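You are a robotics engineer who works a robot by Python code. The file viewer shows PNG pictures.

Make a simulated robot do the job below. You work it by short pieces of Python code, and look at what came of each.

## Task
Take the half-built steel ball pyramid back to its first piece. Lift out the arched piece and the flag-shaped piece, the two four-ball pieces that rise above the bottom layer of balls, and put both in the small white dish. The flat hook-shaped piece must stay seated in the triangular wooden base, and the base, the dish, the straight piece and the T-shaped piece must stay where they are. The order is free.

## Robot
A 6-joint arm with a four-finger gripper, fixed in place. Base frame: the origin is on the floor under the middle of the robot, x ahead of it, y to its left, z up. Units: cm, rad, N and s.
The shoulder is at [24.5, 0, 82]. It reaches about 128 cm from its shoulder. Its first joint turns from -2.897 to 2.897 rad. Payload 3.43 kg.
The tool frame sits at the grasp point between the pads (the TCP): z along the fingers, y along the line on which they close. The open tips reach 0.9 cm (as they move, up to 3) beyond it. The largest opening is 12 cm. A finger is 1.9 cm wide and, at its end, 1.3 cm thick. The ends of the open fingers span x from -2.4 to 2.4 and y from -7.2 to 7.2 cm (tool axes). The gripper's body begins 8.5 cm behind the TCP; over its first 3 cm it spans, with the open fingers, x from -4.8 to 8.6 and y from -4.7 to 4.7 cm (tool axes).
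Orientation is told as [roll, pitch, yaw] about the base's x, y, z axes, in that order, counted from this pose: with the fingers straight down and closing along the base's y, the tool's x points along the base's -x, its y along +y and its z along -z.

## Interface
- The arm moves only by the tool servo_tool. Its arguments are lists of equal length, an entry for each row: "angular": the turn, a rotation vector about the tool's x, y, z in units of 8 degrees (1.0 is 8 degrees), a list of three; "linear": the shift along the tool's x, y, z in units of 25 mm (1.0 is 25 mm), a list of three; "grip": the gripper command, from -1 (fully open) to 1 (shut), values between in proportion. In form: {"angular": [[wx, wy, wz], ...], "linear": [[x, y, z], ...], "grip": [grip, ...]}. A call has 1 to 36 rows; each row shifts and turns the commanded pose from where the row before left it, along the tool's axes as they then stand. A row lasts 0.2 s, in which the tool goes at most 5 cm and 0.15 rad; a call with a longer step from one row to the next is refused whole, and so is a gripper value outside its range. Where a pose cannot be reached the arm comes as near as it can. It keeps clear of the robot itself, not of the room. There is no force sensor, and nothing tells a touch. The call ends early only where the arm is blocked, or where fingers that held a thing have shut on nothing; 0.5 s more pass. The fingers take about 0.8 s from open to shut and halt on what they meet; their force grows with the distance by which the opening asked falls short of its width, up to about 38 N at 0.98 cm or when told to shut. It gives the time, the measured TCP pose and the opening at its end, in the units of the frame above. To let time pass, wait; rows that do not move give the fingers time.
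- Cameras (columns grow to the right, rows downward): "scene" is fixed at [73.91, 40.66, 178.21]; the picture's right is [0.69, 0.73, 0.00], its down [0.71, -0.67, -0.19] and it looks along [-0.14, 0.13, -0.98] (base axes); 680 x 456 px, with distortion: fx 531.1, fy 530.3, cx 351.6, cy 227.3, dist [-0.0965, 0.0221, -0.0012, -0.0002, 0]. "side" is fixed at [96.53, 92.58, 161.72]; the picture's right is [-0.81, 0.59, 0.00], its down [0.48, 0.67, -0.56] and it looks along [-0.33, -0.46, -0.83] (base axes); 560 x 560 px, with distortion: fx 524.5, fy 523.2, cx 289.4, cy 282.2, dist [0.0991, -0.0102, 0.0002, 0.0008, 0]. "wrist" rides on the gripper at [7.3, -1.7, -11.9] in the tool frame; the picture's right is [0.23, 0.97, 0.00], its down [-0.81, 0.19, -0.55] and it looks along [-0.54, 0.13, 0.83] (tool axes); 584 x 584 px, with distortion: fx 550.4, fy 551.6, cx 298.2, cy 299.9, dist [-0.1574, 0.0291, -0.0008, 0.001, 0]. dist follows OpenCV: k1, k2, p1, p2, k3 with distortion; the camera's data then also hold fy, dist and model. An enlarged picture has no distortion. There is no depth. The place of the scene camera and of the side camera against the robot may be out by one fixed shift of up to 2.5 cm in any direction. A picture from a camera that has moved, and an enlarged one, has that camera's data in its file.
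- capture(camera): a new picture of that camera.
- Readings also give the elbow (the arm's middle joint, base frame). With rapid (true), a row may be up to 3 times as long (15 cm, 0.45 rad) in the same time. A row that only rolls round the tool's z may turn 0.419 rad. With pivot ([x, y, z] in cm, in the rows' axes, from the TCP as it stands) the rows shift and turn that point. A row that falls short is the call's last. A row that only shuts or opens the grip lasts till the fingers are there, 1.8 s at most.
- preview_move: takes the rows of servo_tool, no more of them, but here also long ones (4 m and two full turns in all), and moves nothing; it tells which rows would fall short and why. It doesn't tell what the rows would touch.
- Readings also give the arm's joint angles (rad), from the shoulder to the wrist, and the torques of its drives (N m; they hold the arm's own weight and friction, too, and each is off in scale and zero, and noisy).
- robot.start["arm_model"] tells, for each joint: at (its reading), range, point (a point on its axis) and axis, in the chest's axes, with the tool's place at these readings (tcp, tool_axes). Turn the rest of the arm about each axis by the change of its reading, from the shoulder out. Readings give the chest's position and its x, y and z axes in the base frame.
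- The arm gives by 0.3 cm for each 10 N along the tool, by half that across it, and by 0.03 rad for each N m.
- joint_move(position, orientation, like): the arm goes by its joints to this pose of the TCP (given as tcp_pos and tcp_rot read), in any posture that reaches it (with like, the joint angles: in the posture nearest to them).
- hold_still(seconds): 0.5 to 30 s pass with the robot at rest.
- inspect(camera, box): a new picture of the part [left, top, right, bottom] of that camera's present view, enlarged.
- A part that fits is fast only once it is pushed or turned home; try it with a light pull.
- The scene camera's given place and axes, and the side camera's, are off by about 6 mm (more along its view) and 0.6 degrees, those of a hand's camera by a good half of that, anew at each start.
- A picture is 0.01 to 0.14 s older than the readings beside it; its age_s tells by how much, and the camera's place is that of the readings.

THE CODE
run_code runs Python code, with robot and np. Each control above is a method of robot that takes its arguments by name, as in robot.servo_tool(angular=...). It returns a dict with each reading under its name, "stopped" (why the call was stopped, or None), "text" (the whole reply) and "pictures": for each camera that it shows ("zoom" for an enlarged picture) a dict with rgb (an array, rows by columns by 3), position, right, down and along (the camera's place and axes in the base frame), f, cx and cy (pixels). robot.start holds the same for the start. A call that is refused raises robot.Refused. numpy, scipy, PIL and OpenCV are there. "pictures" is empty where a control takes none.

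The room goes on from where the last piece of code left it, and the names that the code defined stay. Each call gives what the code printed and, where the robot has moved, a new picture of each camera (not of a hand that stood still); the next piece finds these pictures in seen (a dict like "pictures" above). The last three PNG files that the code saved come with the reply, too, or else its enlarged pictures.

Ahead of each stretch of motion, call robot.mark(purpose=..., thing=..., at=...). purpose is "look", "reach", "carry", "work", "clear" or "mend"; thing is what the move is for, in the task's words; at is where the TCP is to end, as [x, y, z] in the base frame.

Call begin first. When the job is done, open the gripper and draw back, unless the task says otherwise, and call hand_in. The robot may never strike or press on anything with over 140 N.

Request:
begin()

```text
The code runs in /workdir/runs/start0.
t: 0.0
tcp_pos: [28.99, 30.8, 104.48]
tcp_rot: [0.003, 0.0, 0.002]
width: 11.99
joint angles: [-1.482, -0.487, 0.0, 1.499, -0.012, 1.567, 1.482]
joint torques: [3.15, -1.65, -0.57, -14.0, 0.09, -0.12, -0.25]
elbow: [22.58, -23.31, 125.89]
chest position: [25.5, -0.0, 81.71]
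chest axes: [[0.9999, 0.0004, -0.0132], [-0.0004, 1.0, 0.0], [0.0132, 0.0, 0.9999]]
at 0 s; pictures: scene, wrist, side
```

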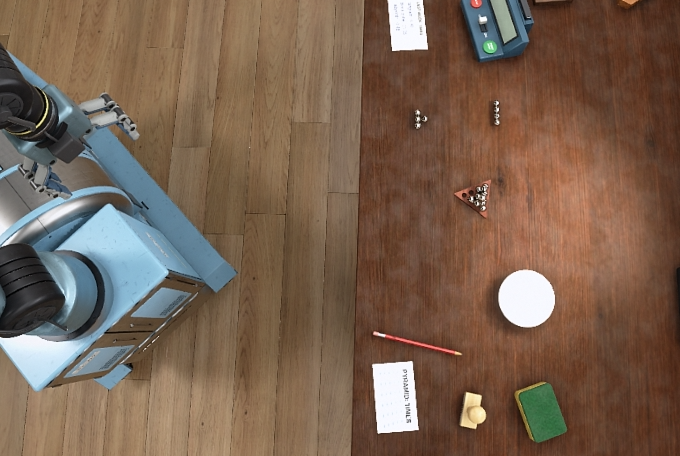

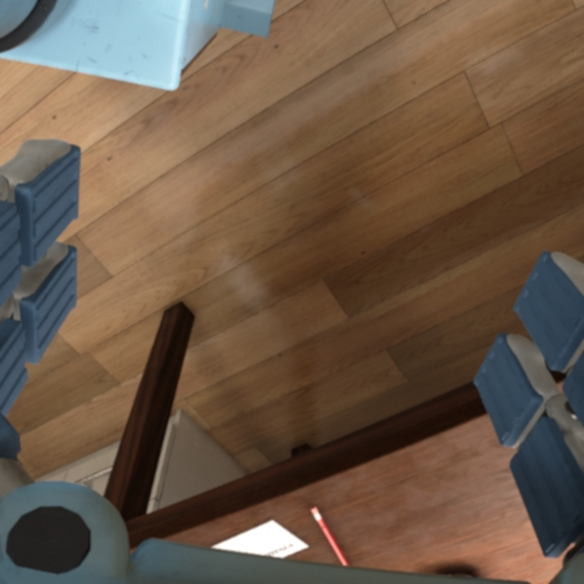

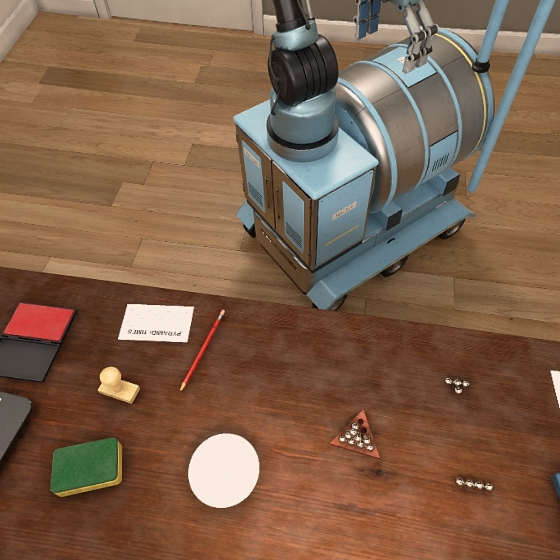

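```python
from PIL import Image
print(robot.start.keys())
print(robot.start['arm_model'])
print(robot.start['text'])
a=robot.inspect(camera='scene', box=[440,165,510,235])
b=robot.inspect(camera='side', box=[320,400,390,470])
for n,r in (('a',a),('b',b)):
    p=r['pictures']['zoom']; print({k:v for k,v in p.items() if k!='rgb'}, p['rgb'].shape)
    Image.fromarray(p['rgb']).save(n+'.png')
```

```text
dict_keys(['stopped', 'text', 't', 'tcp_pos', 'tcp_rot', 'width', 'joint angles', 'joint torques', 'elbow', 'chest position', 'chest axes', 'pictures', 'arm_model'])
{'at': [-1.48231, -0.48625, 0.0, 1.50011, -0.01204, 1.56661, 1.48196], 'range': [[-2.86234, 2.86234], [-0.90757, 1.46608], [0.0, 0.0], [0.48869, 2.9147], [-2.86234, 2.86234], [-2.00713, 2.00713], [-3.00197, 3.00197]], 'point': [[-0.87, 0.0, -15.66], [-1.09, 0.0, 0.34], [-1.88, -6.96, 13.54], [-3.72, -23.19, 44.36], [0.13, 20.71, 47.53], [1.01, 30.67, 47.54], [1.18, 30.69, 41.04]], 'axis': [[0.0132, 0.0, -0.9999], [0.0, 0.0, 0.0], [0.0, 0.0, 0.0], [0.0, 0.0, 0.0], [0.0883, 0.9961, 0.0012], [-0.9958, 0.0883, -0.0252], [0.0256, 0.0031, -0.9997]], 'slides': [False, False, False, False, False, False, False], 'tcp': [1.63, 30.74, 23.25], 'tool_axes': [[-0.9997, -0.0004, -0.0256], [-0.0004, 1.0, 0.0031], [0.0256, 0.0031, -0.9997]]}
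t: 0.0
tcp_pos: [28.99, 30.8, 104.48]
tcp_rot: [0.003, 0.0, 0.002]
width: 11.99
joint angles: [-1.482, -0.487, 0.0, 1.499, -0.012, 1.567, 1.482]
joint torques: [3.15, -1.65, -0.57, -14.0, 0.09, -0.12, -0.25]
elbow: [22.58, -23.31, 125.89]
chest position: [25.5, -0.0, 81.71]
chest axes: [[0.9999, 0.0004, -0.0132], [-0.0004, 1.0, 0.0], [0.0132, 0.0, 0.9999]]
{'position': array([ 73.91,  40.66, 178.21]), 'right': array([0.6874, 0.7262, 0.    ]), 'down': array([ 0.713 , -0.6749, -0.1904]), 'along': array([-0.1383,  0.1309, -0.9817]), 'f': 3421.6, 'cx': -460.8, 'cy': 405.1, 'age_s': 0.097} (455, 680, 3)
{'position': array([ 96.53,  92.58, 161.72]), 'right': array([-0.8106,  0.5857,  0.    ]), 'down': array([ 0.4842,  0.6701, -0.5626]), 'along': array([-0.3295, -0.456 , -0.8267]), 'f': 4224.3, 'cx': -243.2, 'cy': -940.2, 'age_s': 0.116} (560, 560, 3)
at 0 s; pictures: a.png, b.png
```

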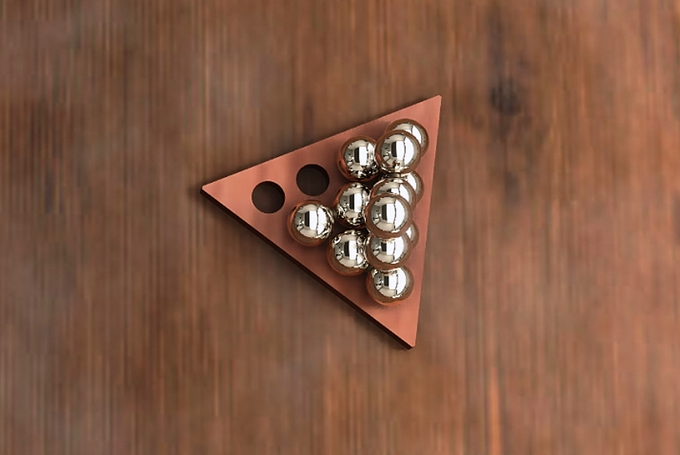

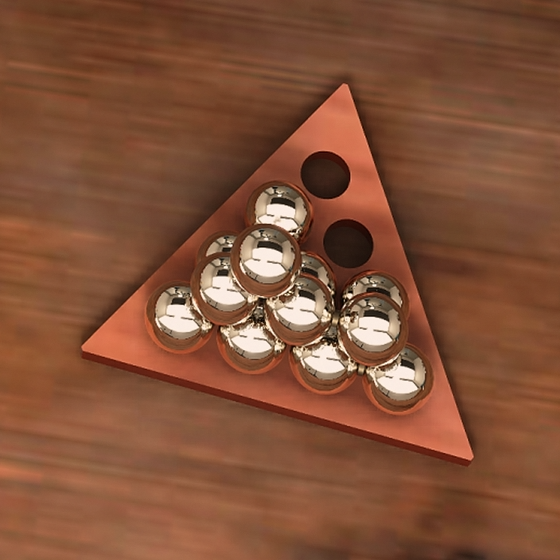

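```python
def cam(p): return {k:v for k,v in p.items() if k!='rgb'}
def zoom(c,box,name,scale=1):
    p=robot.inspect(camera=c,box=box)['pictures']['zoom']
    im=Image.fromarray(p['rgb'])
    if scale!=1: im=im.resize((int(im.width*scale),int(im.height*scale)),Image.LANCZOS)
    im.save(name+'.png'); print(name,cam(p),p['rgb'].shape)
    return p
A0=a['pictures']['zoom'];B0=b['pictures']['zoom']
A=zoom('scene',[455,178,500,220],'a',2)
B=zoom('side',[332,412,382,462],'b',2)
```

```text
a {'position': array([ 73.91,  40.66, 178.21]), 'right': array([0.6874, 0.7262, 0.    ]), 'down': array([ 0.713 , -0.6749, -0.1904]), 'along': array([-0.1383,  0.1309, -0.9817]), 'f': 5693.1, 'cx': -1018.4, 'cy': 533.3, 'age_s': 0.097} (455, 680, 3)
b {'position': array([ 96.53,  92.58, 161.72]), 'right': array([-0.8106,  0.5857,  0.    ]), 'down': array([ 0.4842,  0.6701, -0.5626]), 'along': array([-0.3295, -0.456 , -0.8267]), 'f': 5905.9, 'cx': -473.1, 'cy': -1448.5, 'age_s': 0.116} (560, 560, 3)
at 0 s; pictures: a.png, b.png
```

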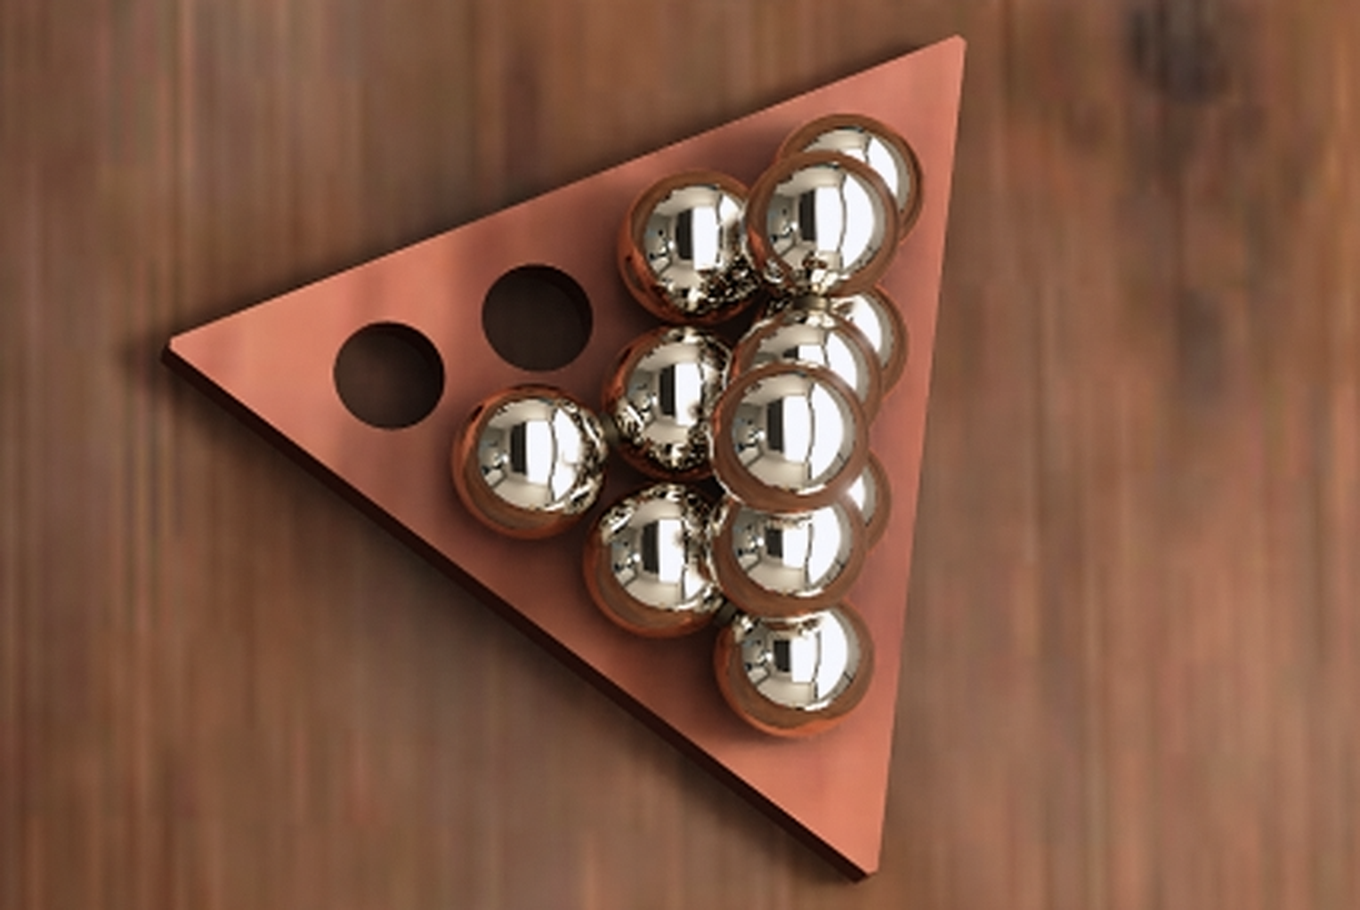

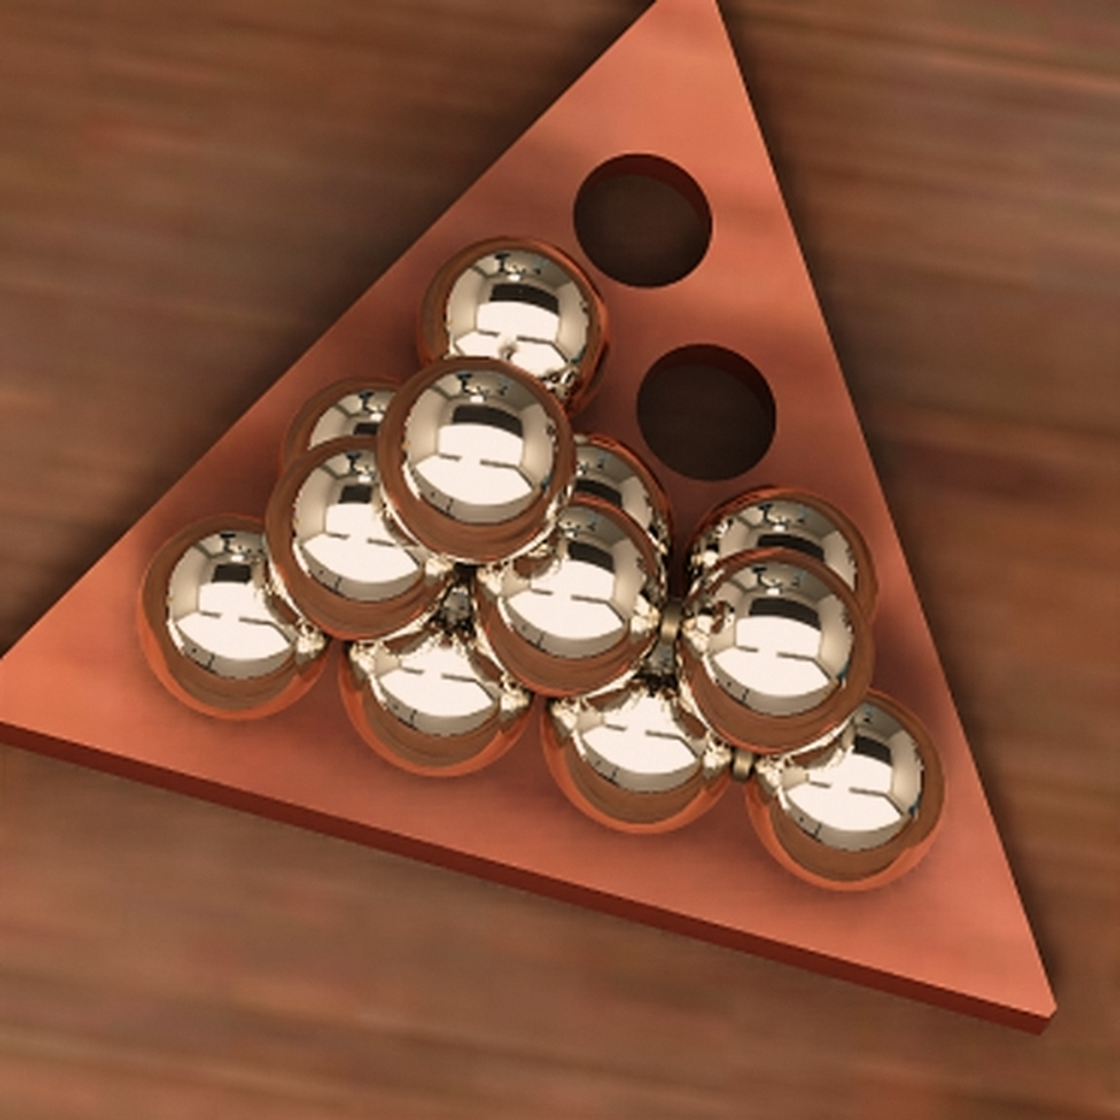

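```python
D1=zoom('scene',[485,262,570,335],'d1',1.5)
D2=zoom('side',[178,424,270,516],'d2',1.5)
G1=zoom('scene',[0,80,150,210],'g1',2)
```

```text
d1 {'position': array([ 73.91,  40.66, 178.21]), 'right': array([0.6874, 0.7262, 0.    ]), 'down': array([ 0.713 , -0.6749, -0.1904]), 'along': array([-0.1383,  0.1309, -0.9817]), 'f': 3215.7, 'cx': -742.1, 'cy': -212.3, 'age_s': 0.097} (455, 680, 3)
d2 {'position': array([ 96.53,  92.58, 161.72]), 'right': array([-0.8106,  0.5857,  0.    ]), 'down': array([ 0.4842,  0.6701, -0.5626]), 'along': array([-0.3295, -0.456 , -0.8267]), 'f': 3224.2, 'cx': 677.6, 'cy': -859.1, 'age_s': 0.116} (560, 560, 3)
g1 {'position': array([ 73.91,  40.66, 178.21]), 'right': array([0.6874, 0.7262, 0.    ]), 'down': array([ 0.713 , -0.6749, -0.1904]), 'along': array([-0.1383,  0.1309, -0.9817]), 'f': 1767.3, 'cx': 1251.5, 'cy': 513.5, 'age_s': 0.097} (455, 680, 3)
at 0 s; pictures: d1.png, d2.png, g1.png
```

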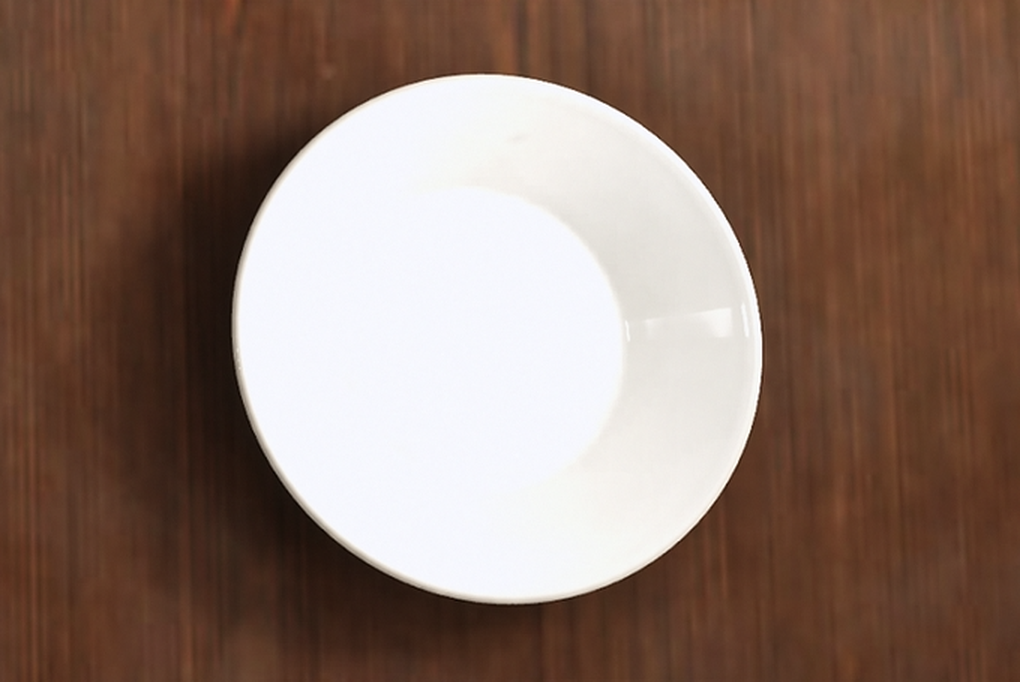

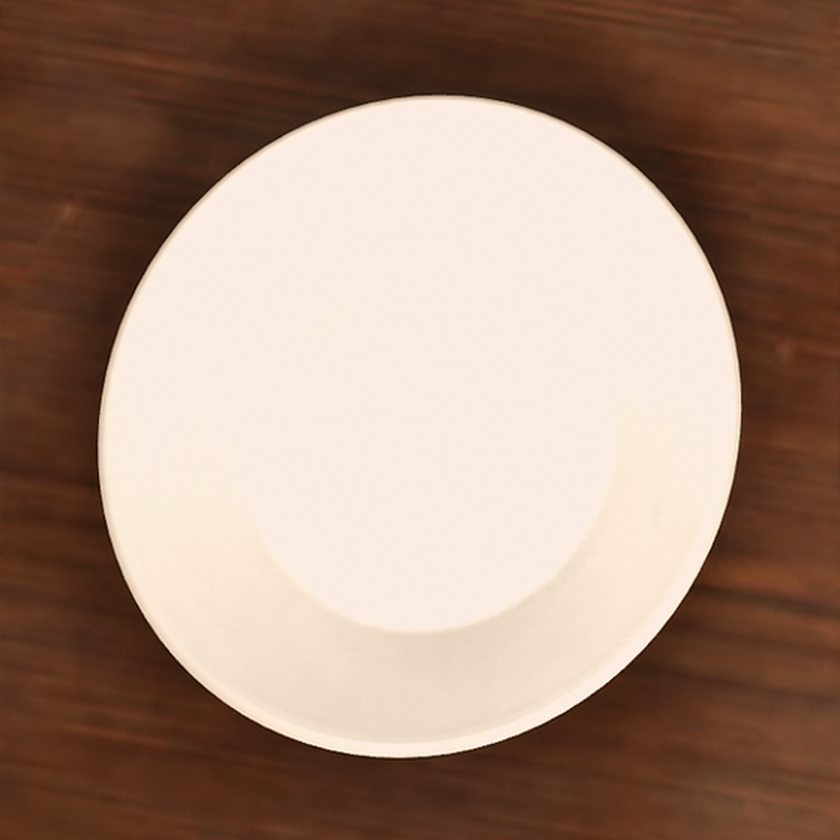

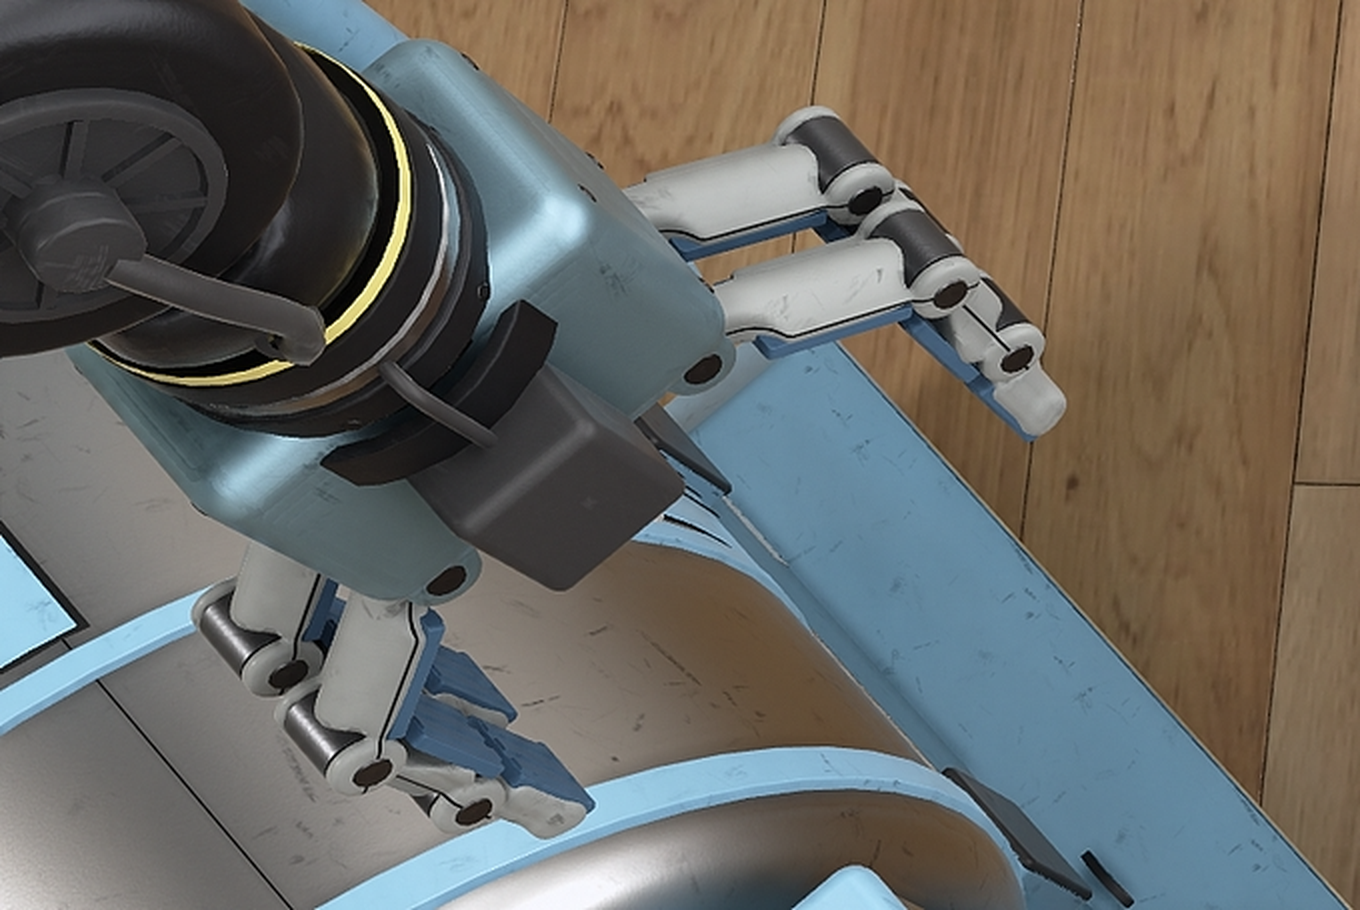

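```python
G2=zoom('side',[345,0,445,100],'g2',2)
W0=robot.capture(camera='wrist')['pictures']['wrist']; print(cam(W0))
Image.fromarray(W0['rgb']).resize((1168,1168),Image.LANCZOS).save('w0.png')
T1=zoom('scene',[400,85,515,145],'t1',1.5)
print({k:cam(v) for k,v in robot.start['pictures'].items()})
```

```text
g2 {'position': array([ 96.53,  92.58, 161.72]), 'right': array([-0.8106,  0.5857,  0.    ]), 'down': array([ 0.4842,  0.6701, -0.5626]), 'along': array([-0.3295, -0.456 , -0.8267]), 'f': 2981.8, 'cx': -307.1, 'cy': 1572.0, 'age_s': 0.116} (560, 560, 3)
{'position': array([ 21.68,  29.09, 116.32]), 'right': array([-0.2321,  0.9728,  0.0011]), 'down': array([0.8096, 0.1926, 0.5545]), 'along': array([ 0.5391,  0.1295, -0.8322]), 'f': 550.4, 'cx': 298.2, 'cy': 299.9, 'fy': 551.6, 'dist': array([-0.1574,  0.0291, -0.0008,  0.001 ,  0.    ]), 'model': 'radial', 'age_s': 0.037}
t1 {'position': array([ 73.91,  40.66, 178.21]), 'right': array([0.6874, 0.7262, 0.    ]), 'down': array([ 0.713 , -0.6749, -0.1904]), 'along': array([-0.1383,  0.1309, -0.9817]), 'f': 3075.0, 'cx': -281.0, 'cy': 885.6, 'age_s': 0.097} (455, 680, 3)
{'scene': {'position': array([ 73.91,  40.66, 178.21]), 'right': array([0.6874, 0.7262, 0.    ]), 'down': array([ 0.713 , -0.6749, -0.1904]), 'along': array([-0.1383,  0.1309, -0.9817]), 'f': 531.1, 'cx': 351.6, 'cy': 227.3, 'fy': 530.3, 'dist': array([-0.0965,  0.0221, -0.0012, -0.0002,  0.    ]), 'model': 'radial', 'age_s': 0.097}, 'wrist': {'position': array([ 21.68,  29.09, 116.32]), 'right': array([-0.2321,  0.9728,  0.0011]), 'down': array([0.8096, 0.1926, 0.5545]), 'along': array([ 0.5391,  0.1295, -0.8322]), 'f': 550.4, 'cx': 298.2, 'cy': 299.9, 'fy': 551.6, 'dist': array([-0.1574,  0.0291, -0.0008,  0.001 ,  0.    ]), 'model': 'radial', 'age_s':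 0.037}, 'side': {'position': array([ 96.53,  92.58, 161.72]), 'right': array([-0.8106,  0.5857,  0.    ]), 'down': array([ 0.4842,  0.6701, -0.5626]), 'along': array([-0.3295, -0.456 , -0.8267]), 'f': 524.5, 'cx': 289.4, 'cy': 282.2, 'fy': 523.2, 'dist': array([ 0.0991, -0.0102,  0.0002,  0.0008,  0.    ]), 'model': 'radial', 'age_s': 0.116}}
at 0 s; pictures: g2.png, w0.png, t1.png
```

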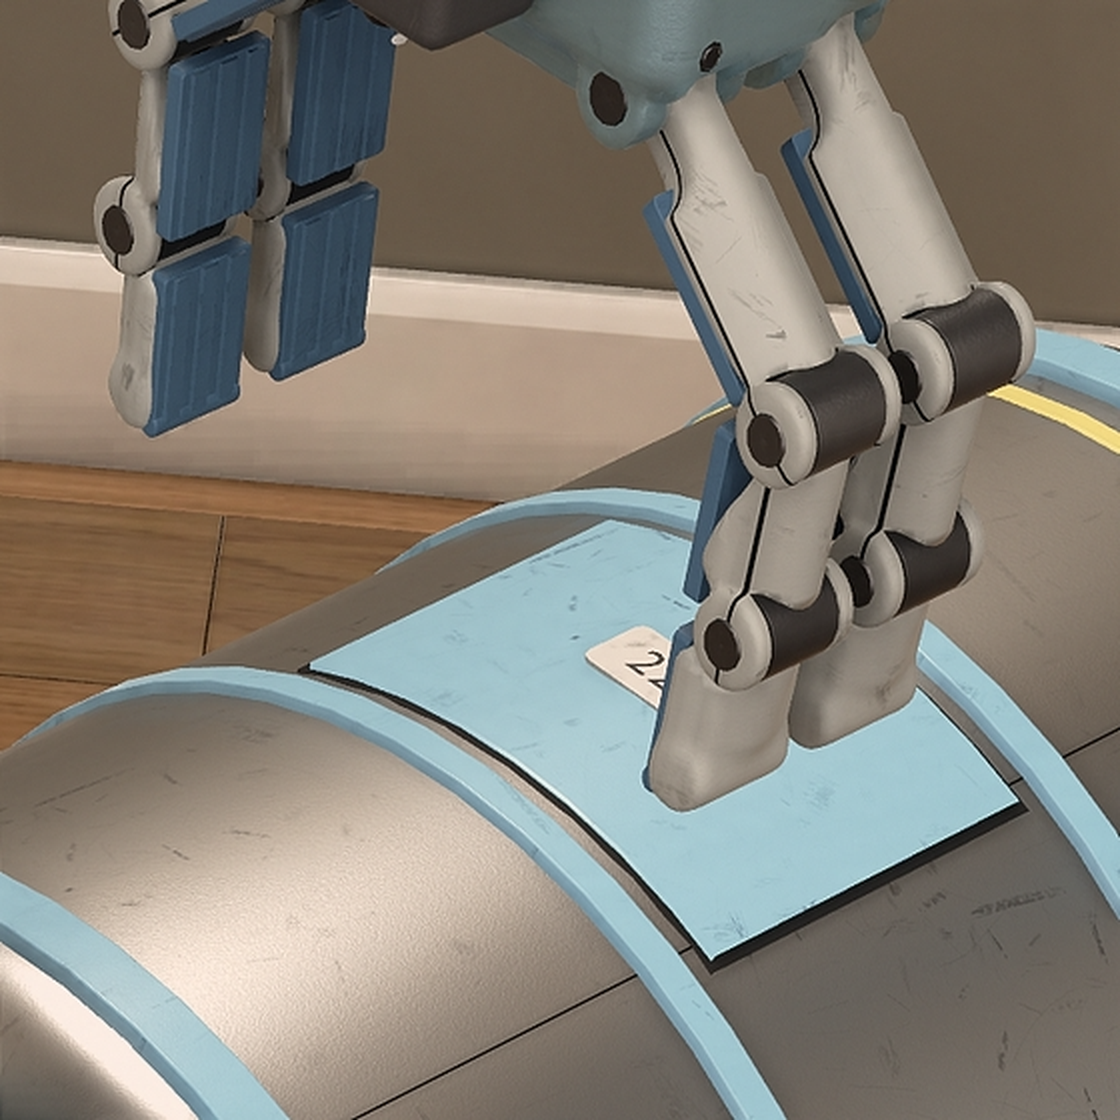

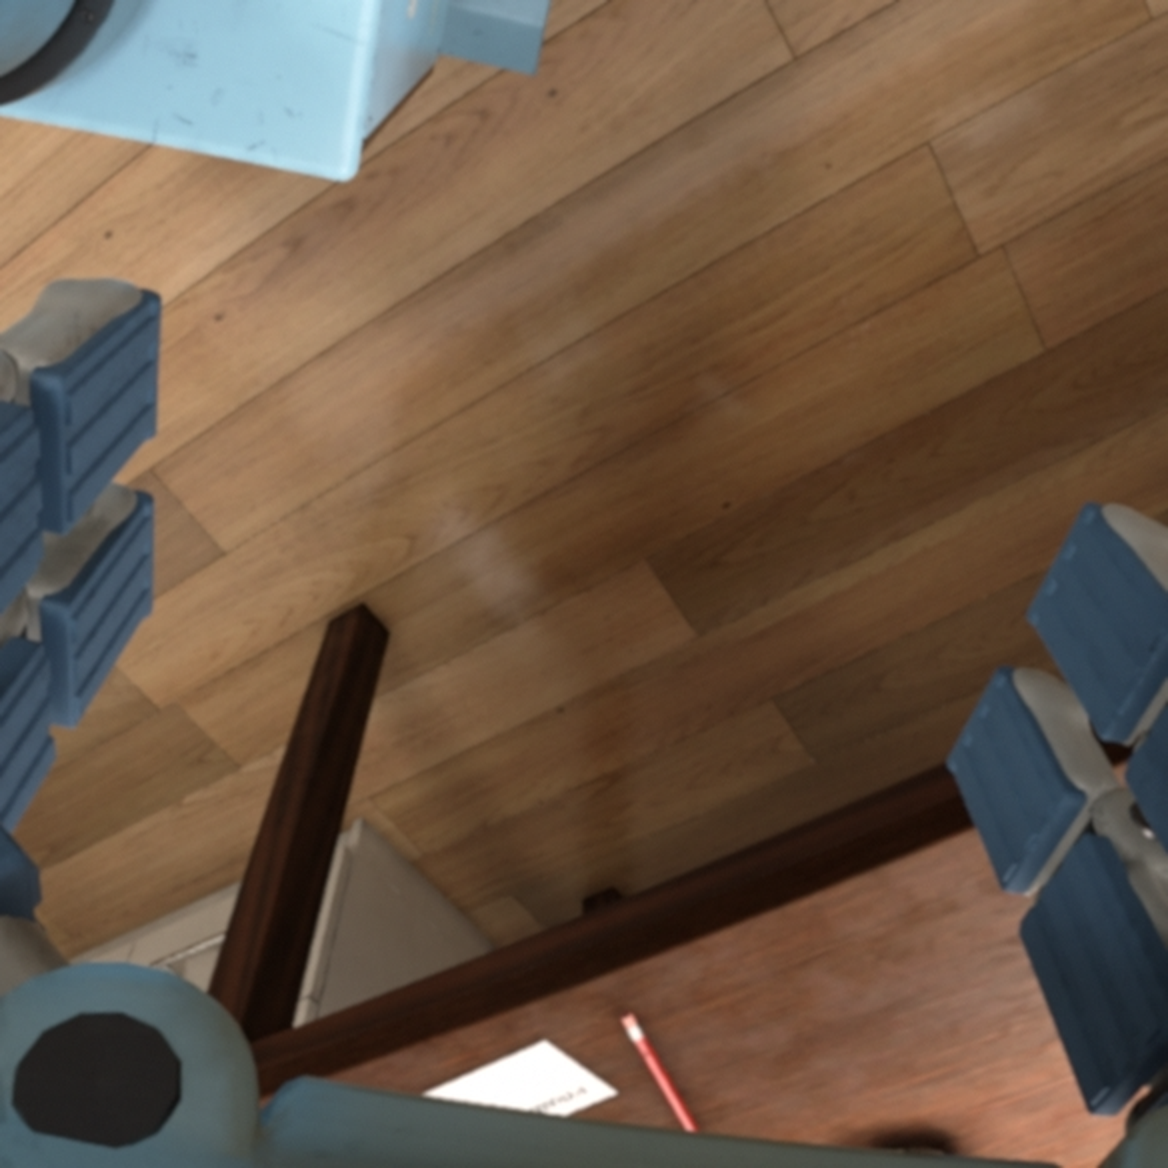

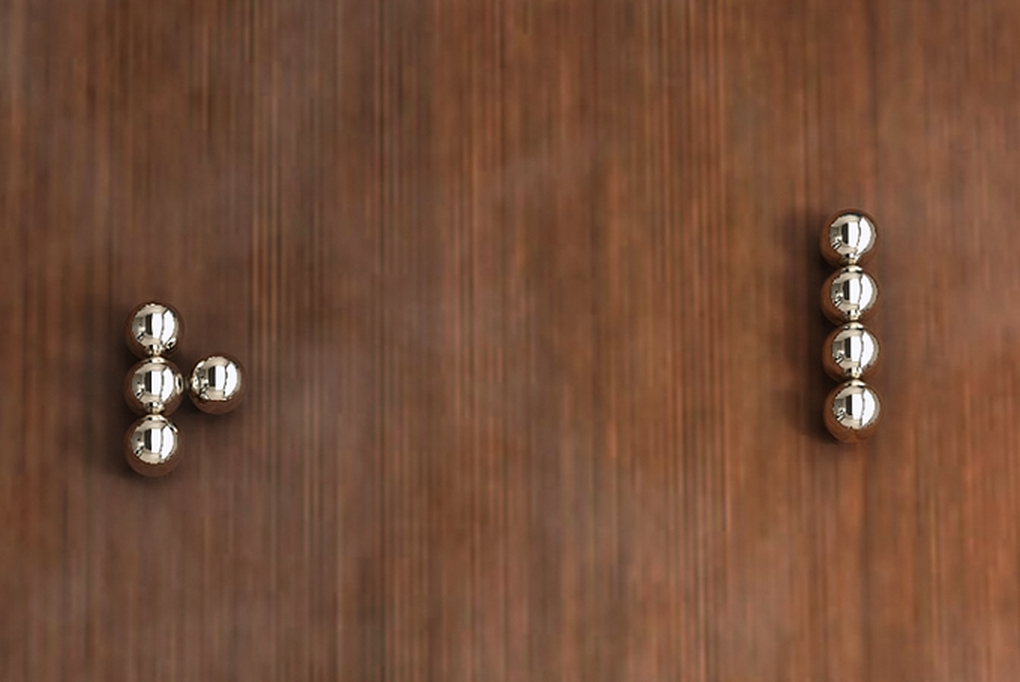

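```python
import cv2
from scipy.optimize import least_squares
from scipy.spatial.transform import Rotation as Rot
np.set_printoptions(precision=3,suppress=True,linewidth=150)
def Rc(p): return np.stack([p['right'],p['down'],p['along']],1)
def Kof(p): return np.array([[p['f'],0,p['cx']],[0,p.get('fy',p['f']),p['cy']],[0,0,1.]])
def ray(p,uv,s=1):
    uv=(np.array(uv,float)+0.5)/s-0.5
    if 'dist' in p:
        n=cv2.undistortPointsIter(uv.reshape(1,1,2),Kof(p),np.array(p['dist']),None,None,(3,50,1e-9)).ravel()
    else: n=(uv-[p['cx'],p['cy']])/p['f']
    d=Rc(p)@np.r_[n,1]; return np.array(p['position'],float),d/np.linalg.norm(d)
def proj(p,X,s=1):
    X=np.atleast_2d(X); c=(X-p['position'])@Rc(p)
    uv=cv2.projectPoints(c.reshape(-1,1,3),np.zeros(3),np.zeros(3),Kof(p),np.array(p.get('dist',np.zeros(5)),float))[0].reshape(-1,2)
    return (uv+0.5)*s-0.5
def tri(*rs):
    M=np.zeros((3,3));v=np.zeros(3)
    for o,d in rs:
        P=np.eye(3)-np.outer(d,d);M+=P;v+=P@o
    X=np.linalg.solve(M,v)
    return X,[round(float(np.linalg.norm(np.cross(X-o,d))),3) for o,d in rs]
obsA=dict(a0=(794,658),a1=(811,497),a2=(828,345),a3=(845,190),b0=(662,558),b1=(680,402),b2=(696,247),c0=(529,461),e0=(788,538),e1=(805,382),e2=(823,228),f0=(790,436))
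obsB=dict(a0=(238,617),a1=(437,674),a2=(640,731),a3=(846,788),b0=(378,474),b1=(579,531),b2=(782,586),c0=(513,333),e0=(365,538),e1=(570,594),e2=(777,651),f0=(477,459))
P={}
for k in obsA:
    P[k],e=tri(ray(A,obsA[k],2),ray(B,obsB[k],2)); print(k,P[k],e)
for k,ua,ub in [('hole c1',(538,317),(706,411)),('hole d0',(389,375),(642,220))]:
    print(k,tri(ray(A,ua,2),ray(B,ub,2)))
for k,ua,ub in [('cor d',(201,187),(346,83)),('cor a0',(414,346),(81,350)),('cor a3',(441,96),(473,459))]:
    print(k,tri(ray(A0,ua),ray(B0,ub)))
print(np.linalg.norm(P['a0']-P['a3'])/3)
# finger tips
print('tip -y +x',tri(ray(G1,(592,808),2),ray(G2,(153,435),2)))
print('tip +y +x',tri(ray(G1,(1031,440),2),ray(G2,(648,788),2)))
```

```text
a0 [74.267 75.6   77.328] [0.411, 0.411]
a1 [73.355 76.774 77.368] [0.383, 0.383]
a2 [72.458 77.931 77.368] [0.4, 0.4]
a3 [71.545 79.101 77.39 ] [0.407, 0.407]
b0 [72.796 75.392 77.36 ] [0.409, 0.409]
b1 [71.892 76.565 77.374] [0.41, 0.41]
b2 [70.974 77.726 77.385] [0.415, 0.415]
c0 [71.335 75.166 77.363] [0.405, 0.405]
e0 [73.476 75.939 78.524] [0.386, 0.386]
e1 [72.568 77.098 78.54 ] [0.397, 0.397]
e2 [71.668 78.261 78.559] [0.417, 0.417]
f0 [72.833 76.204 79.744] [0.396, 0.396]
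hole c1 (array([70.437, 76.35 , 76.939]), [0.403, 0.403])
hole d0 (array([69.878, 74.975, 76.899]), [0.402, 0.402])
cor d (array([68.245, 73.732, 76.863]), [0.405, 0.405])
cor a0 (array([76.163, 74.866, 76.817]), [0.397, 0.397])
cor a3 (array([71.277, 81.123, 76.962]), [0.427, 0.427])
1.4783434650013945
tip -y +x (array([ 31.568,  24.099, 104.653]), [0.299, 0.299])
tip +y +x (array([ 31.541,  36.197, 104.65 ]), [0.309, 0.309])
at 0 s; pictures: none, as the robot has not moved
```

```python
for k,ua,ub in [('base',(703,370),(608,98)),('knuckle',(950,294),(766,440)),('distal',(1016,359),(720,643)),('knuckle far',(866,201),(903,375)),('-y knuckle',(372,772),(133,22)),('-y distal',(474,811),(117,228))]:
    print(k,tri(ray(G1,ua,2),ray(G2,ub,2)))
# dish rim
def rim(p):
    g=p['rgb'].astype(float).min(2)>150
    cs,_=cv2.findContours(g.astype(np.uint8),cv2.RETR_EXTERNAL,cv2.CHAIN_APPROX_NONE)
    return max(cs,key=len).reshape(-1,2)[::8]
def onz(p,uv,z,s=1):
    o,d=ray(p,uv,s); return o+d*(z-o[2])/d[2]
def circ(pts):
    M=np.c_[2*pts[:,:2],np.ones(len(pts))]; s=np.linalg.lstsq(M,(pts[:,:2]**2).sum(1),rcond=None)[0]
    return s[:2],np.sqrt(s[2]+s[0]**2+s[1]**2)
for z in (77,78,79,80,81):
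    print(z,[circ(np.array([onz(p,q,z) for q in rim(p)])) for p in (D1,D2)])
for z in (76.5,77,77.5):
    print('bottom',z,circ(np.array([onz(D1,q,z,1.5) for q in [(450,186),(520,197),(585,245),(623,330),(608,420),(560,475)]])),circ(np.array([onz(D2,q,z,1.5) for q in [(265,540),(330,608),(415,633),(520,603),(595,525),(618,430)]])))
WL=zoom('wrist',[0,125,250,375],'wl',1.5)
WR=zoom('wrist',[364,240,584,460],'wr',1.5)
```

```text
base (array([ 31.769,  33.129, 114.439]), [0.272, 0.272])
knuckle (array([ 31.753,  37.358, 111.168]), [0.281, 0.281])
distal (array([ 31.773,  37.286, 107.84 ]), [0.279, 0.279])
knuckle far (array([ 29.037,  37.388, 111.234]), [0.301, 0.301])
-y knuckle (array([ 31.773,  22.858, 111.134]), [0.248, 0.248])
-y distal (array([ 31.8  ,  23.   , 107.817]), [0.258, 0.258])
77 [(array([92.78 , 68.979]), np.float64(5.4592935377961735)), (array([91.648, 68.408]), np.float64(5.478323237824877))]
78 [(array([92.594, 68.7  ]), np.float64(5.405353279543363)), (array([91.706, 68.694]), np.float64(5.413659365799786))]
79 [(array([92.407, 68.42 ]), np.float64(5.351413021290247)), (array([91.764, 68.979]), np.float64(5.3489954937771245))]
80 [(array([92.221, 68.14 ]), np.float64(5.297472763038017)), (array([91.821, 69.264]), np.float64(5.2843316217549186))]
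81 [(array([92.034, 67.86 ]), np.float64(5.2435325047834915)), (array([91.879, 69.55 ]), np.float64(5.219667749731006))]
bottom 76.5 (array([92.536, 68.595]), np.float64(3.2538003160860143)) (array([91.656, 68.715]), np.float64(3.196493529647622))
bottom 77 (array([92.445, 68.458]), np.float64(3.2378048371919017)) (array([91.685, 68.855]), np.float64(3.1777391672353277))
bottom 77.5 (array([92.353, 68.321]), np.float64(3.2218093583006366)) (array([91.714, 68.995]), np.float64(3.1589848048180875))
wl {'position': array([ 21.68,  29.09, 116.32]), 'right': array([-0.232,  0.973,  0.001]), 'down': array([0.81 , 0.193, 0.554]), 'along': array([ 0.539,  0.13 , -0.832]), 'f': 1185.6, 'cx': 688.1, 'cy': 407.5, 'age_s': 0.037} (584, 584, 3)
wr {'position': array([ 21.68,  29.09, 116.32]), 'right': array([-0.232,  0.973,  0.001]), 'down': array([0.81 , 0.193, 0.554]), 'along': array([ 0.539,  0.13 , -0.832]), 'f': 1356.8, 'cx': -162.9, 'cy': 159.7, 'age_s': 0.037} (584, 584, 3)
at 0 s; pictures: wl.png, wr.png
```

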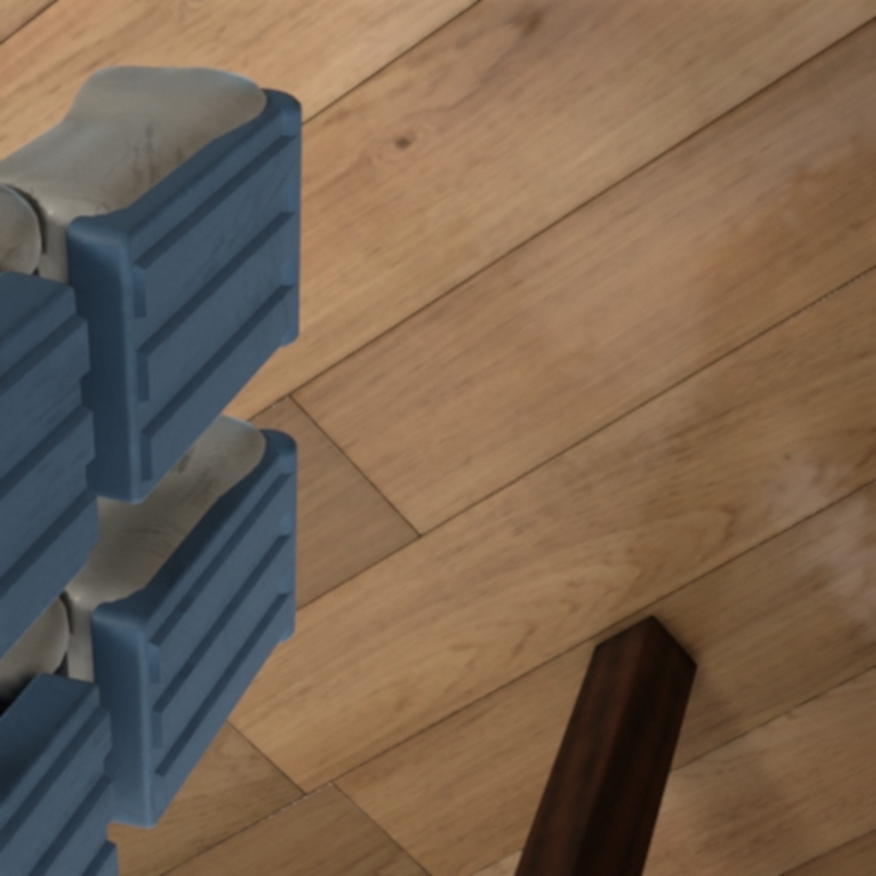

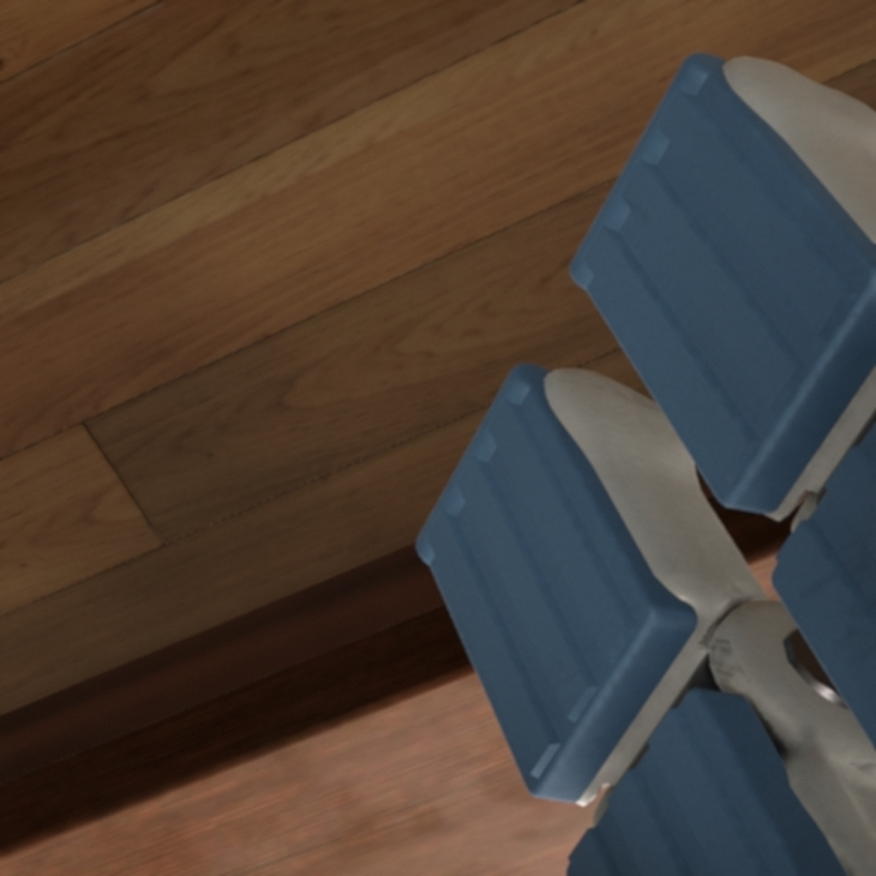

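```python
R0=np.diag([-1.,1,-1])
def Rtool(rpy): return Rot.from_euler('xyz',rpy).as_matrix()@R0
def pose(r): return np.array(r['tcp_pos'],float),Rtool(r['tcp_rot'])
def g_of(w): return float(np.clip(1-w/6,-1,1))
def rows_from(p0,Ra,poses,grips):
    ang=[];lin=[];p,R=p0,Ra
    for q,Q in poses:
        lin.append((R.T@(q-p)/2.5).tolist()); ang.append((Rot.from_matrix(R.T@Q).as_rotvec()/np.radians(8)).tolist()); p,R=q,Q
    return dict(angular=ang,linear=lin,grip=[float(g) for g in grips])
def bez(C,s):
    C=[np.array(c,float) for c in C]
    while len(C)>1: C=[(1-s)*a+s*b for a,b in zip(C[:-1],C[1:])]
    return C[0]
def sm(t): t=np.clip(t,0,1); return t*t*(3-2*t)
def path(C,Ra,Rb,n,g0,g1,rw=(0,1),gw=(0,1)):
    rv=Rot.from_matrix(Ra.T@Rb).as_rotvec(); poses=[];gs=[]
    for i in range(1,n+1):
        t=i/n
        poses.append((bez(C,sm(t)),Ra@Rot.from_rotvec(rv*sm((t-rw[0])/(rw[1]-rw[0]))).as_matrix()))
        gs.append(g0+(g1-g0)*np.clip((t-gw[0])/(gw[1]-gw[0]),0,1))
    return rows_from(np.array(C[0],float),Ra,poses,gs)
s3=np.sqrt(3);hz=np.sqrt(2/3)
LAT=dict(a0=(0,0,0),a1=(1,0,0),a2=(2,0,0),a3=(3,0,0),b0=(.5,s3/2,0),b1=(1.5,s3/2,0),b2=(2.5,s3/2,0),c0=(1,s3,0),c1=(2,s3,0),d0=(1.5,1.5*s3,0),e0=(.5,s3/6,hz),e1=(1.5,s3/6,hz),e2=(2.5,s3/6,hz),f0=(1,s3/3,2*hz))
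LAT={k:np.array(v,float) for k,v in LAT.items()}
def Rz(a): return Rot.from_euler('z',a).as_matrix()
s=least_squares(lambda x:np.concatenate([x[:3]+Rz(x[3])@LAT[k]*x[4]-P[k] for k in P]),[74,75,77,2.2,1.48]); print(s.x,np.abs(s.fun).max())
off=np.array([0.17,-0.65,1.07])
O=s.x[:3]-off; RL=Rz(s.x[3]); pit=s.x[4]
def Rgrasp(RL,th):
    u,v,z=RL.T; w=v*np.sin(th)+z*np.cos(th); return np.stack([u,np.cross(-w,u),-w],1)
Rf=Rgrasp(RL,np.radians(19.5))
f0=O+RL@LAT['f0']*pit
Gf=f0-Rf@[1.45,0,2.07]; Hf=Gf-Rf[:,2]*6
p0,Ra=pose(robot.start)
rows=path([p0,p0+(Hf-p0)*[.4,.4,.1],Hf-Rf[:,2]*10,Hf],Ra,Rf,24,-1,g_of(3.0),rw=(0,.9),gw=(.2,.75))
print(Gf,Hf,np.linalg.norm(rows['linear'],axis=1).max()*2.5,np.linalg.norm(rows['angular'],axis=1).max())
print(robot.preview_move(**rows)['text'])
```

```text
[74.281 75.605 77.356  2.236  1.477] 0.13481427826931736
[72.88  75.324 80.65 ] [71.304 74.088 86.306] 4.721204205205102 0.4788488375305952
every row is in reach
at 0 s; pictures: scene, wrist, side
```

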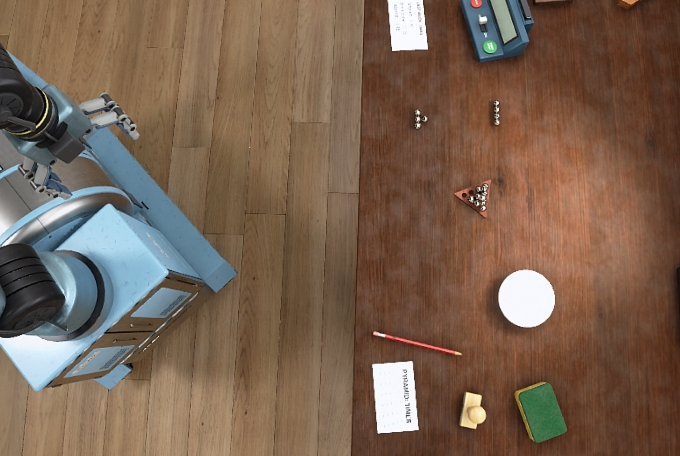

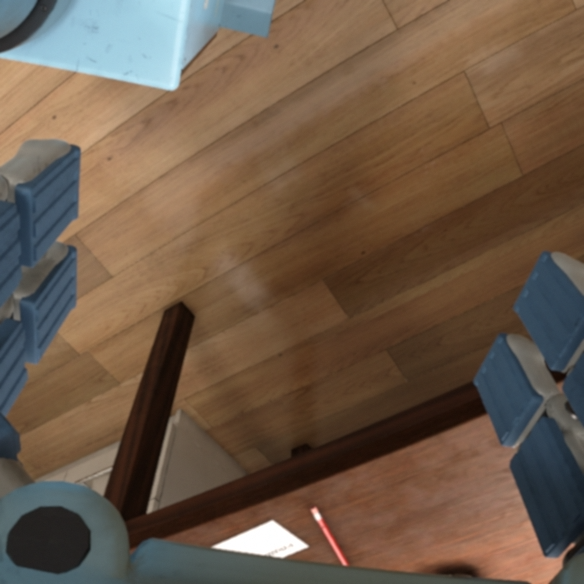

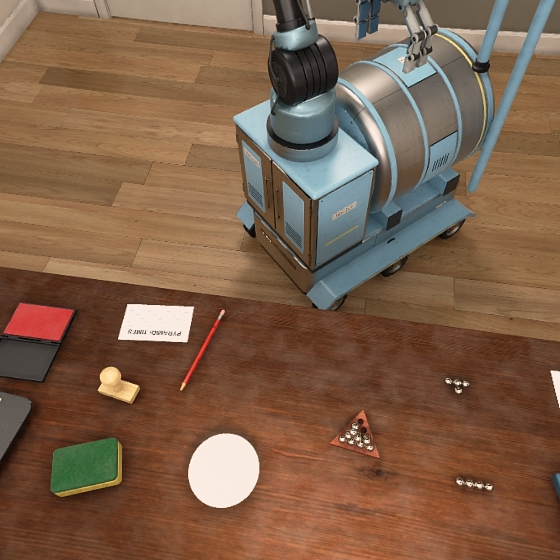

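```python
def outline(p,X,r,n=60):
    d=X-p['position'];D=np.linalg.norm(d);d=d/D
    e1=np.cross(d,p['down']);e1/=np.linalg.norm(e1);e2=np.cross(d,e1)
    a=np.linspace(0,2*np.pi,n,endpoint=False)
    return X-d*r*r/D+r*np.sqrt(1-r*r/D/D)*(np.outer(np.cos(a),e1)+np.outer(np.sin(a),e2))
def overlay(p,balls,r,name,s=2,pts=None):
    im=cv2.resize(p['rgb'],None,fx=s,fy=s,interpolation=cv2.INTER_CUBIC)
    for k,X in balls.items():
        for q in proj(p,outline(p,X,r),s): cv2.circle(im,tuple(np.round(q).astype(int)),1,(0,255,0),-1)
        c=proj(p,X,s)[0]; cv2.putText(im,k,tuple(np.round(c).astype(int)),0,0.7,(255,0,0),2)
    if pts is not None:
        for q in proj(p,pts,s): cv2.circle(im,tuple(np.round(q).astype(int)),2,(0,255,255),-1)
    Image.fromarray(im).save(name+'.png')
BALLS=[k for k in LAT if k not in('c1','d0')]
for p,obs,n in((A,obsA,'oa'),(B,obsB,'ob')):
    ks=['a0','a3','b0','b2','c0','e2','a1','a2']
    t=least_squares(lambda x:np.concatenate([proj(p,np.r_[x[:2],77.356]+Rz(x[2])@LAT[k]*x[3],2)[0]-obs[k] for k in ks]),[74,75,2.2,1.48]); x=t.x;print(x,t.fun)
    overlay(p,{k:np.r_[x[:2],77.356]+Rz(x[2])@LAT[k]*x[3] for k in BALLS},0.705,n)
```

```text
[74.631 75.389  2.232  1.481] [-0.047 -0.558 -0.687  0.025  0.118  0.351  0.429 -0.037  1.729 -1.404 -0.983 -2.157 -0.17   3.799 -0.384 -0.004]
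[73.903 75.762  2.235  1.486] [-1.901 -1.041  0.822  0.59  -1.861  0.442 -1.835  1.658  1.293  1.832 -0.218 -2.332  1.556 -0.813  2.128 -0.27 ]
at 0 s; pictures: oa.png, ob.png
```

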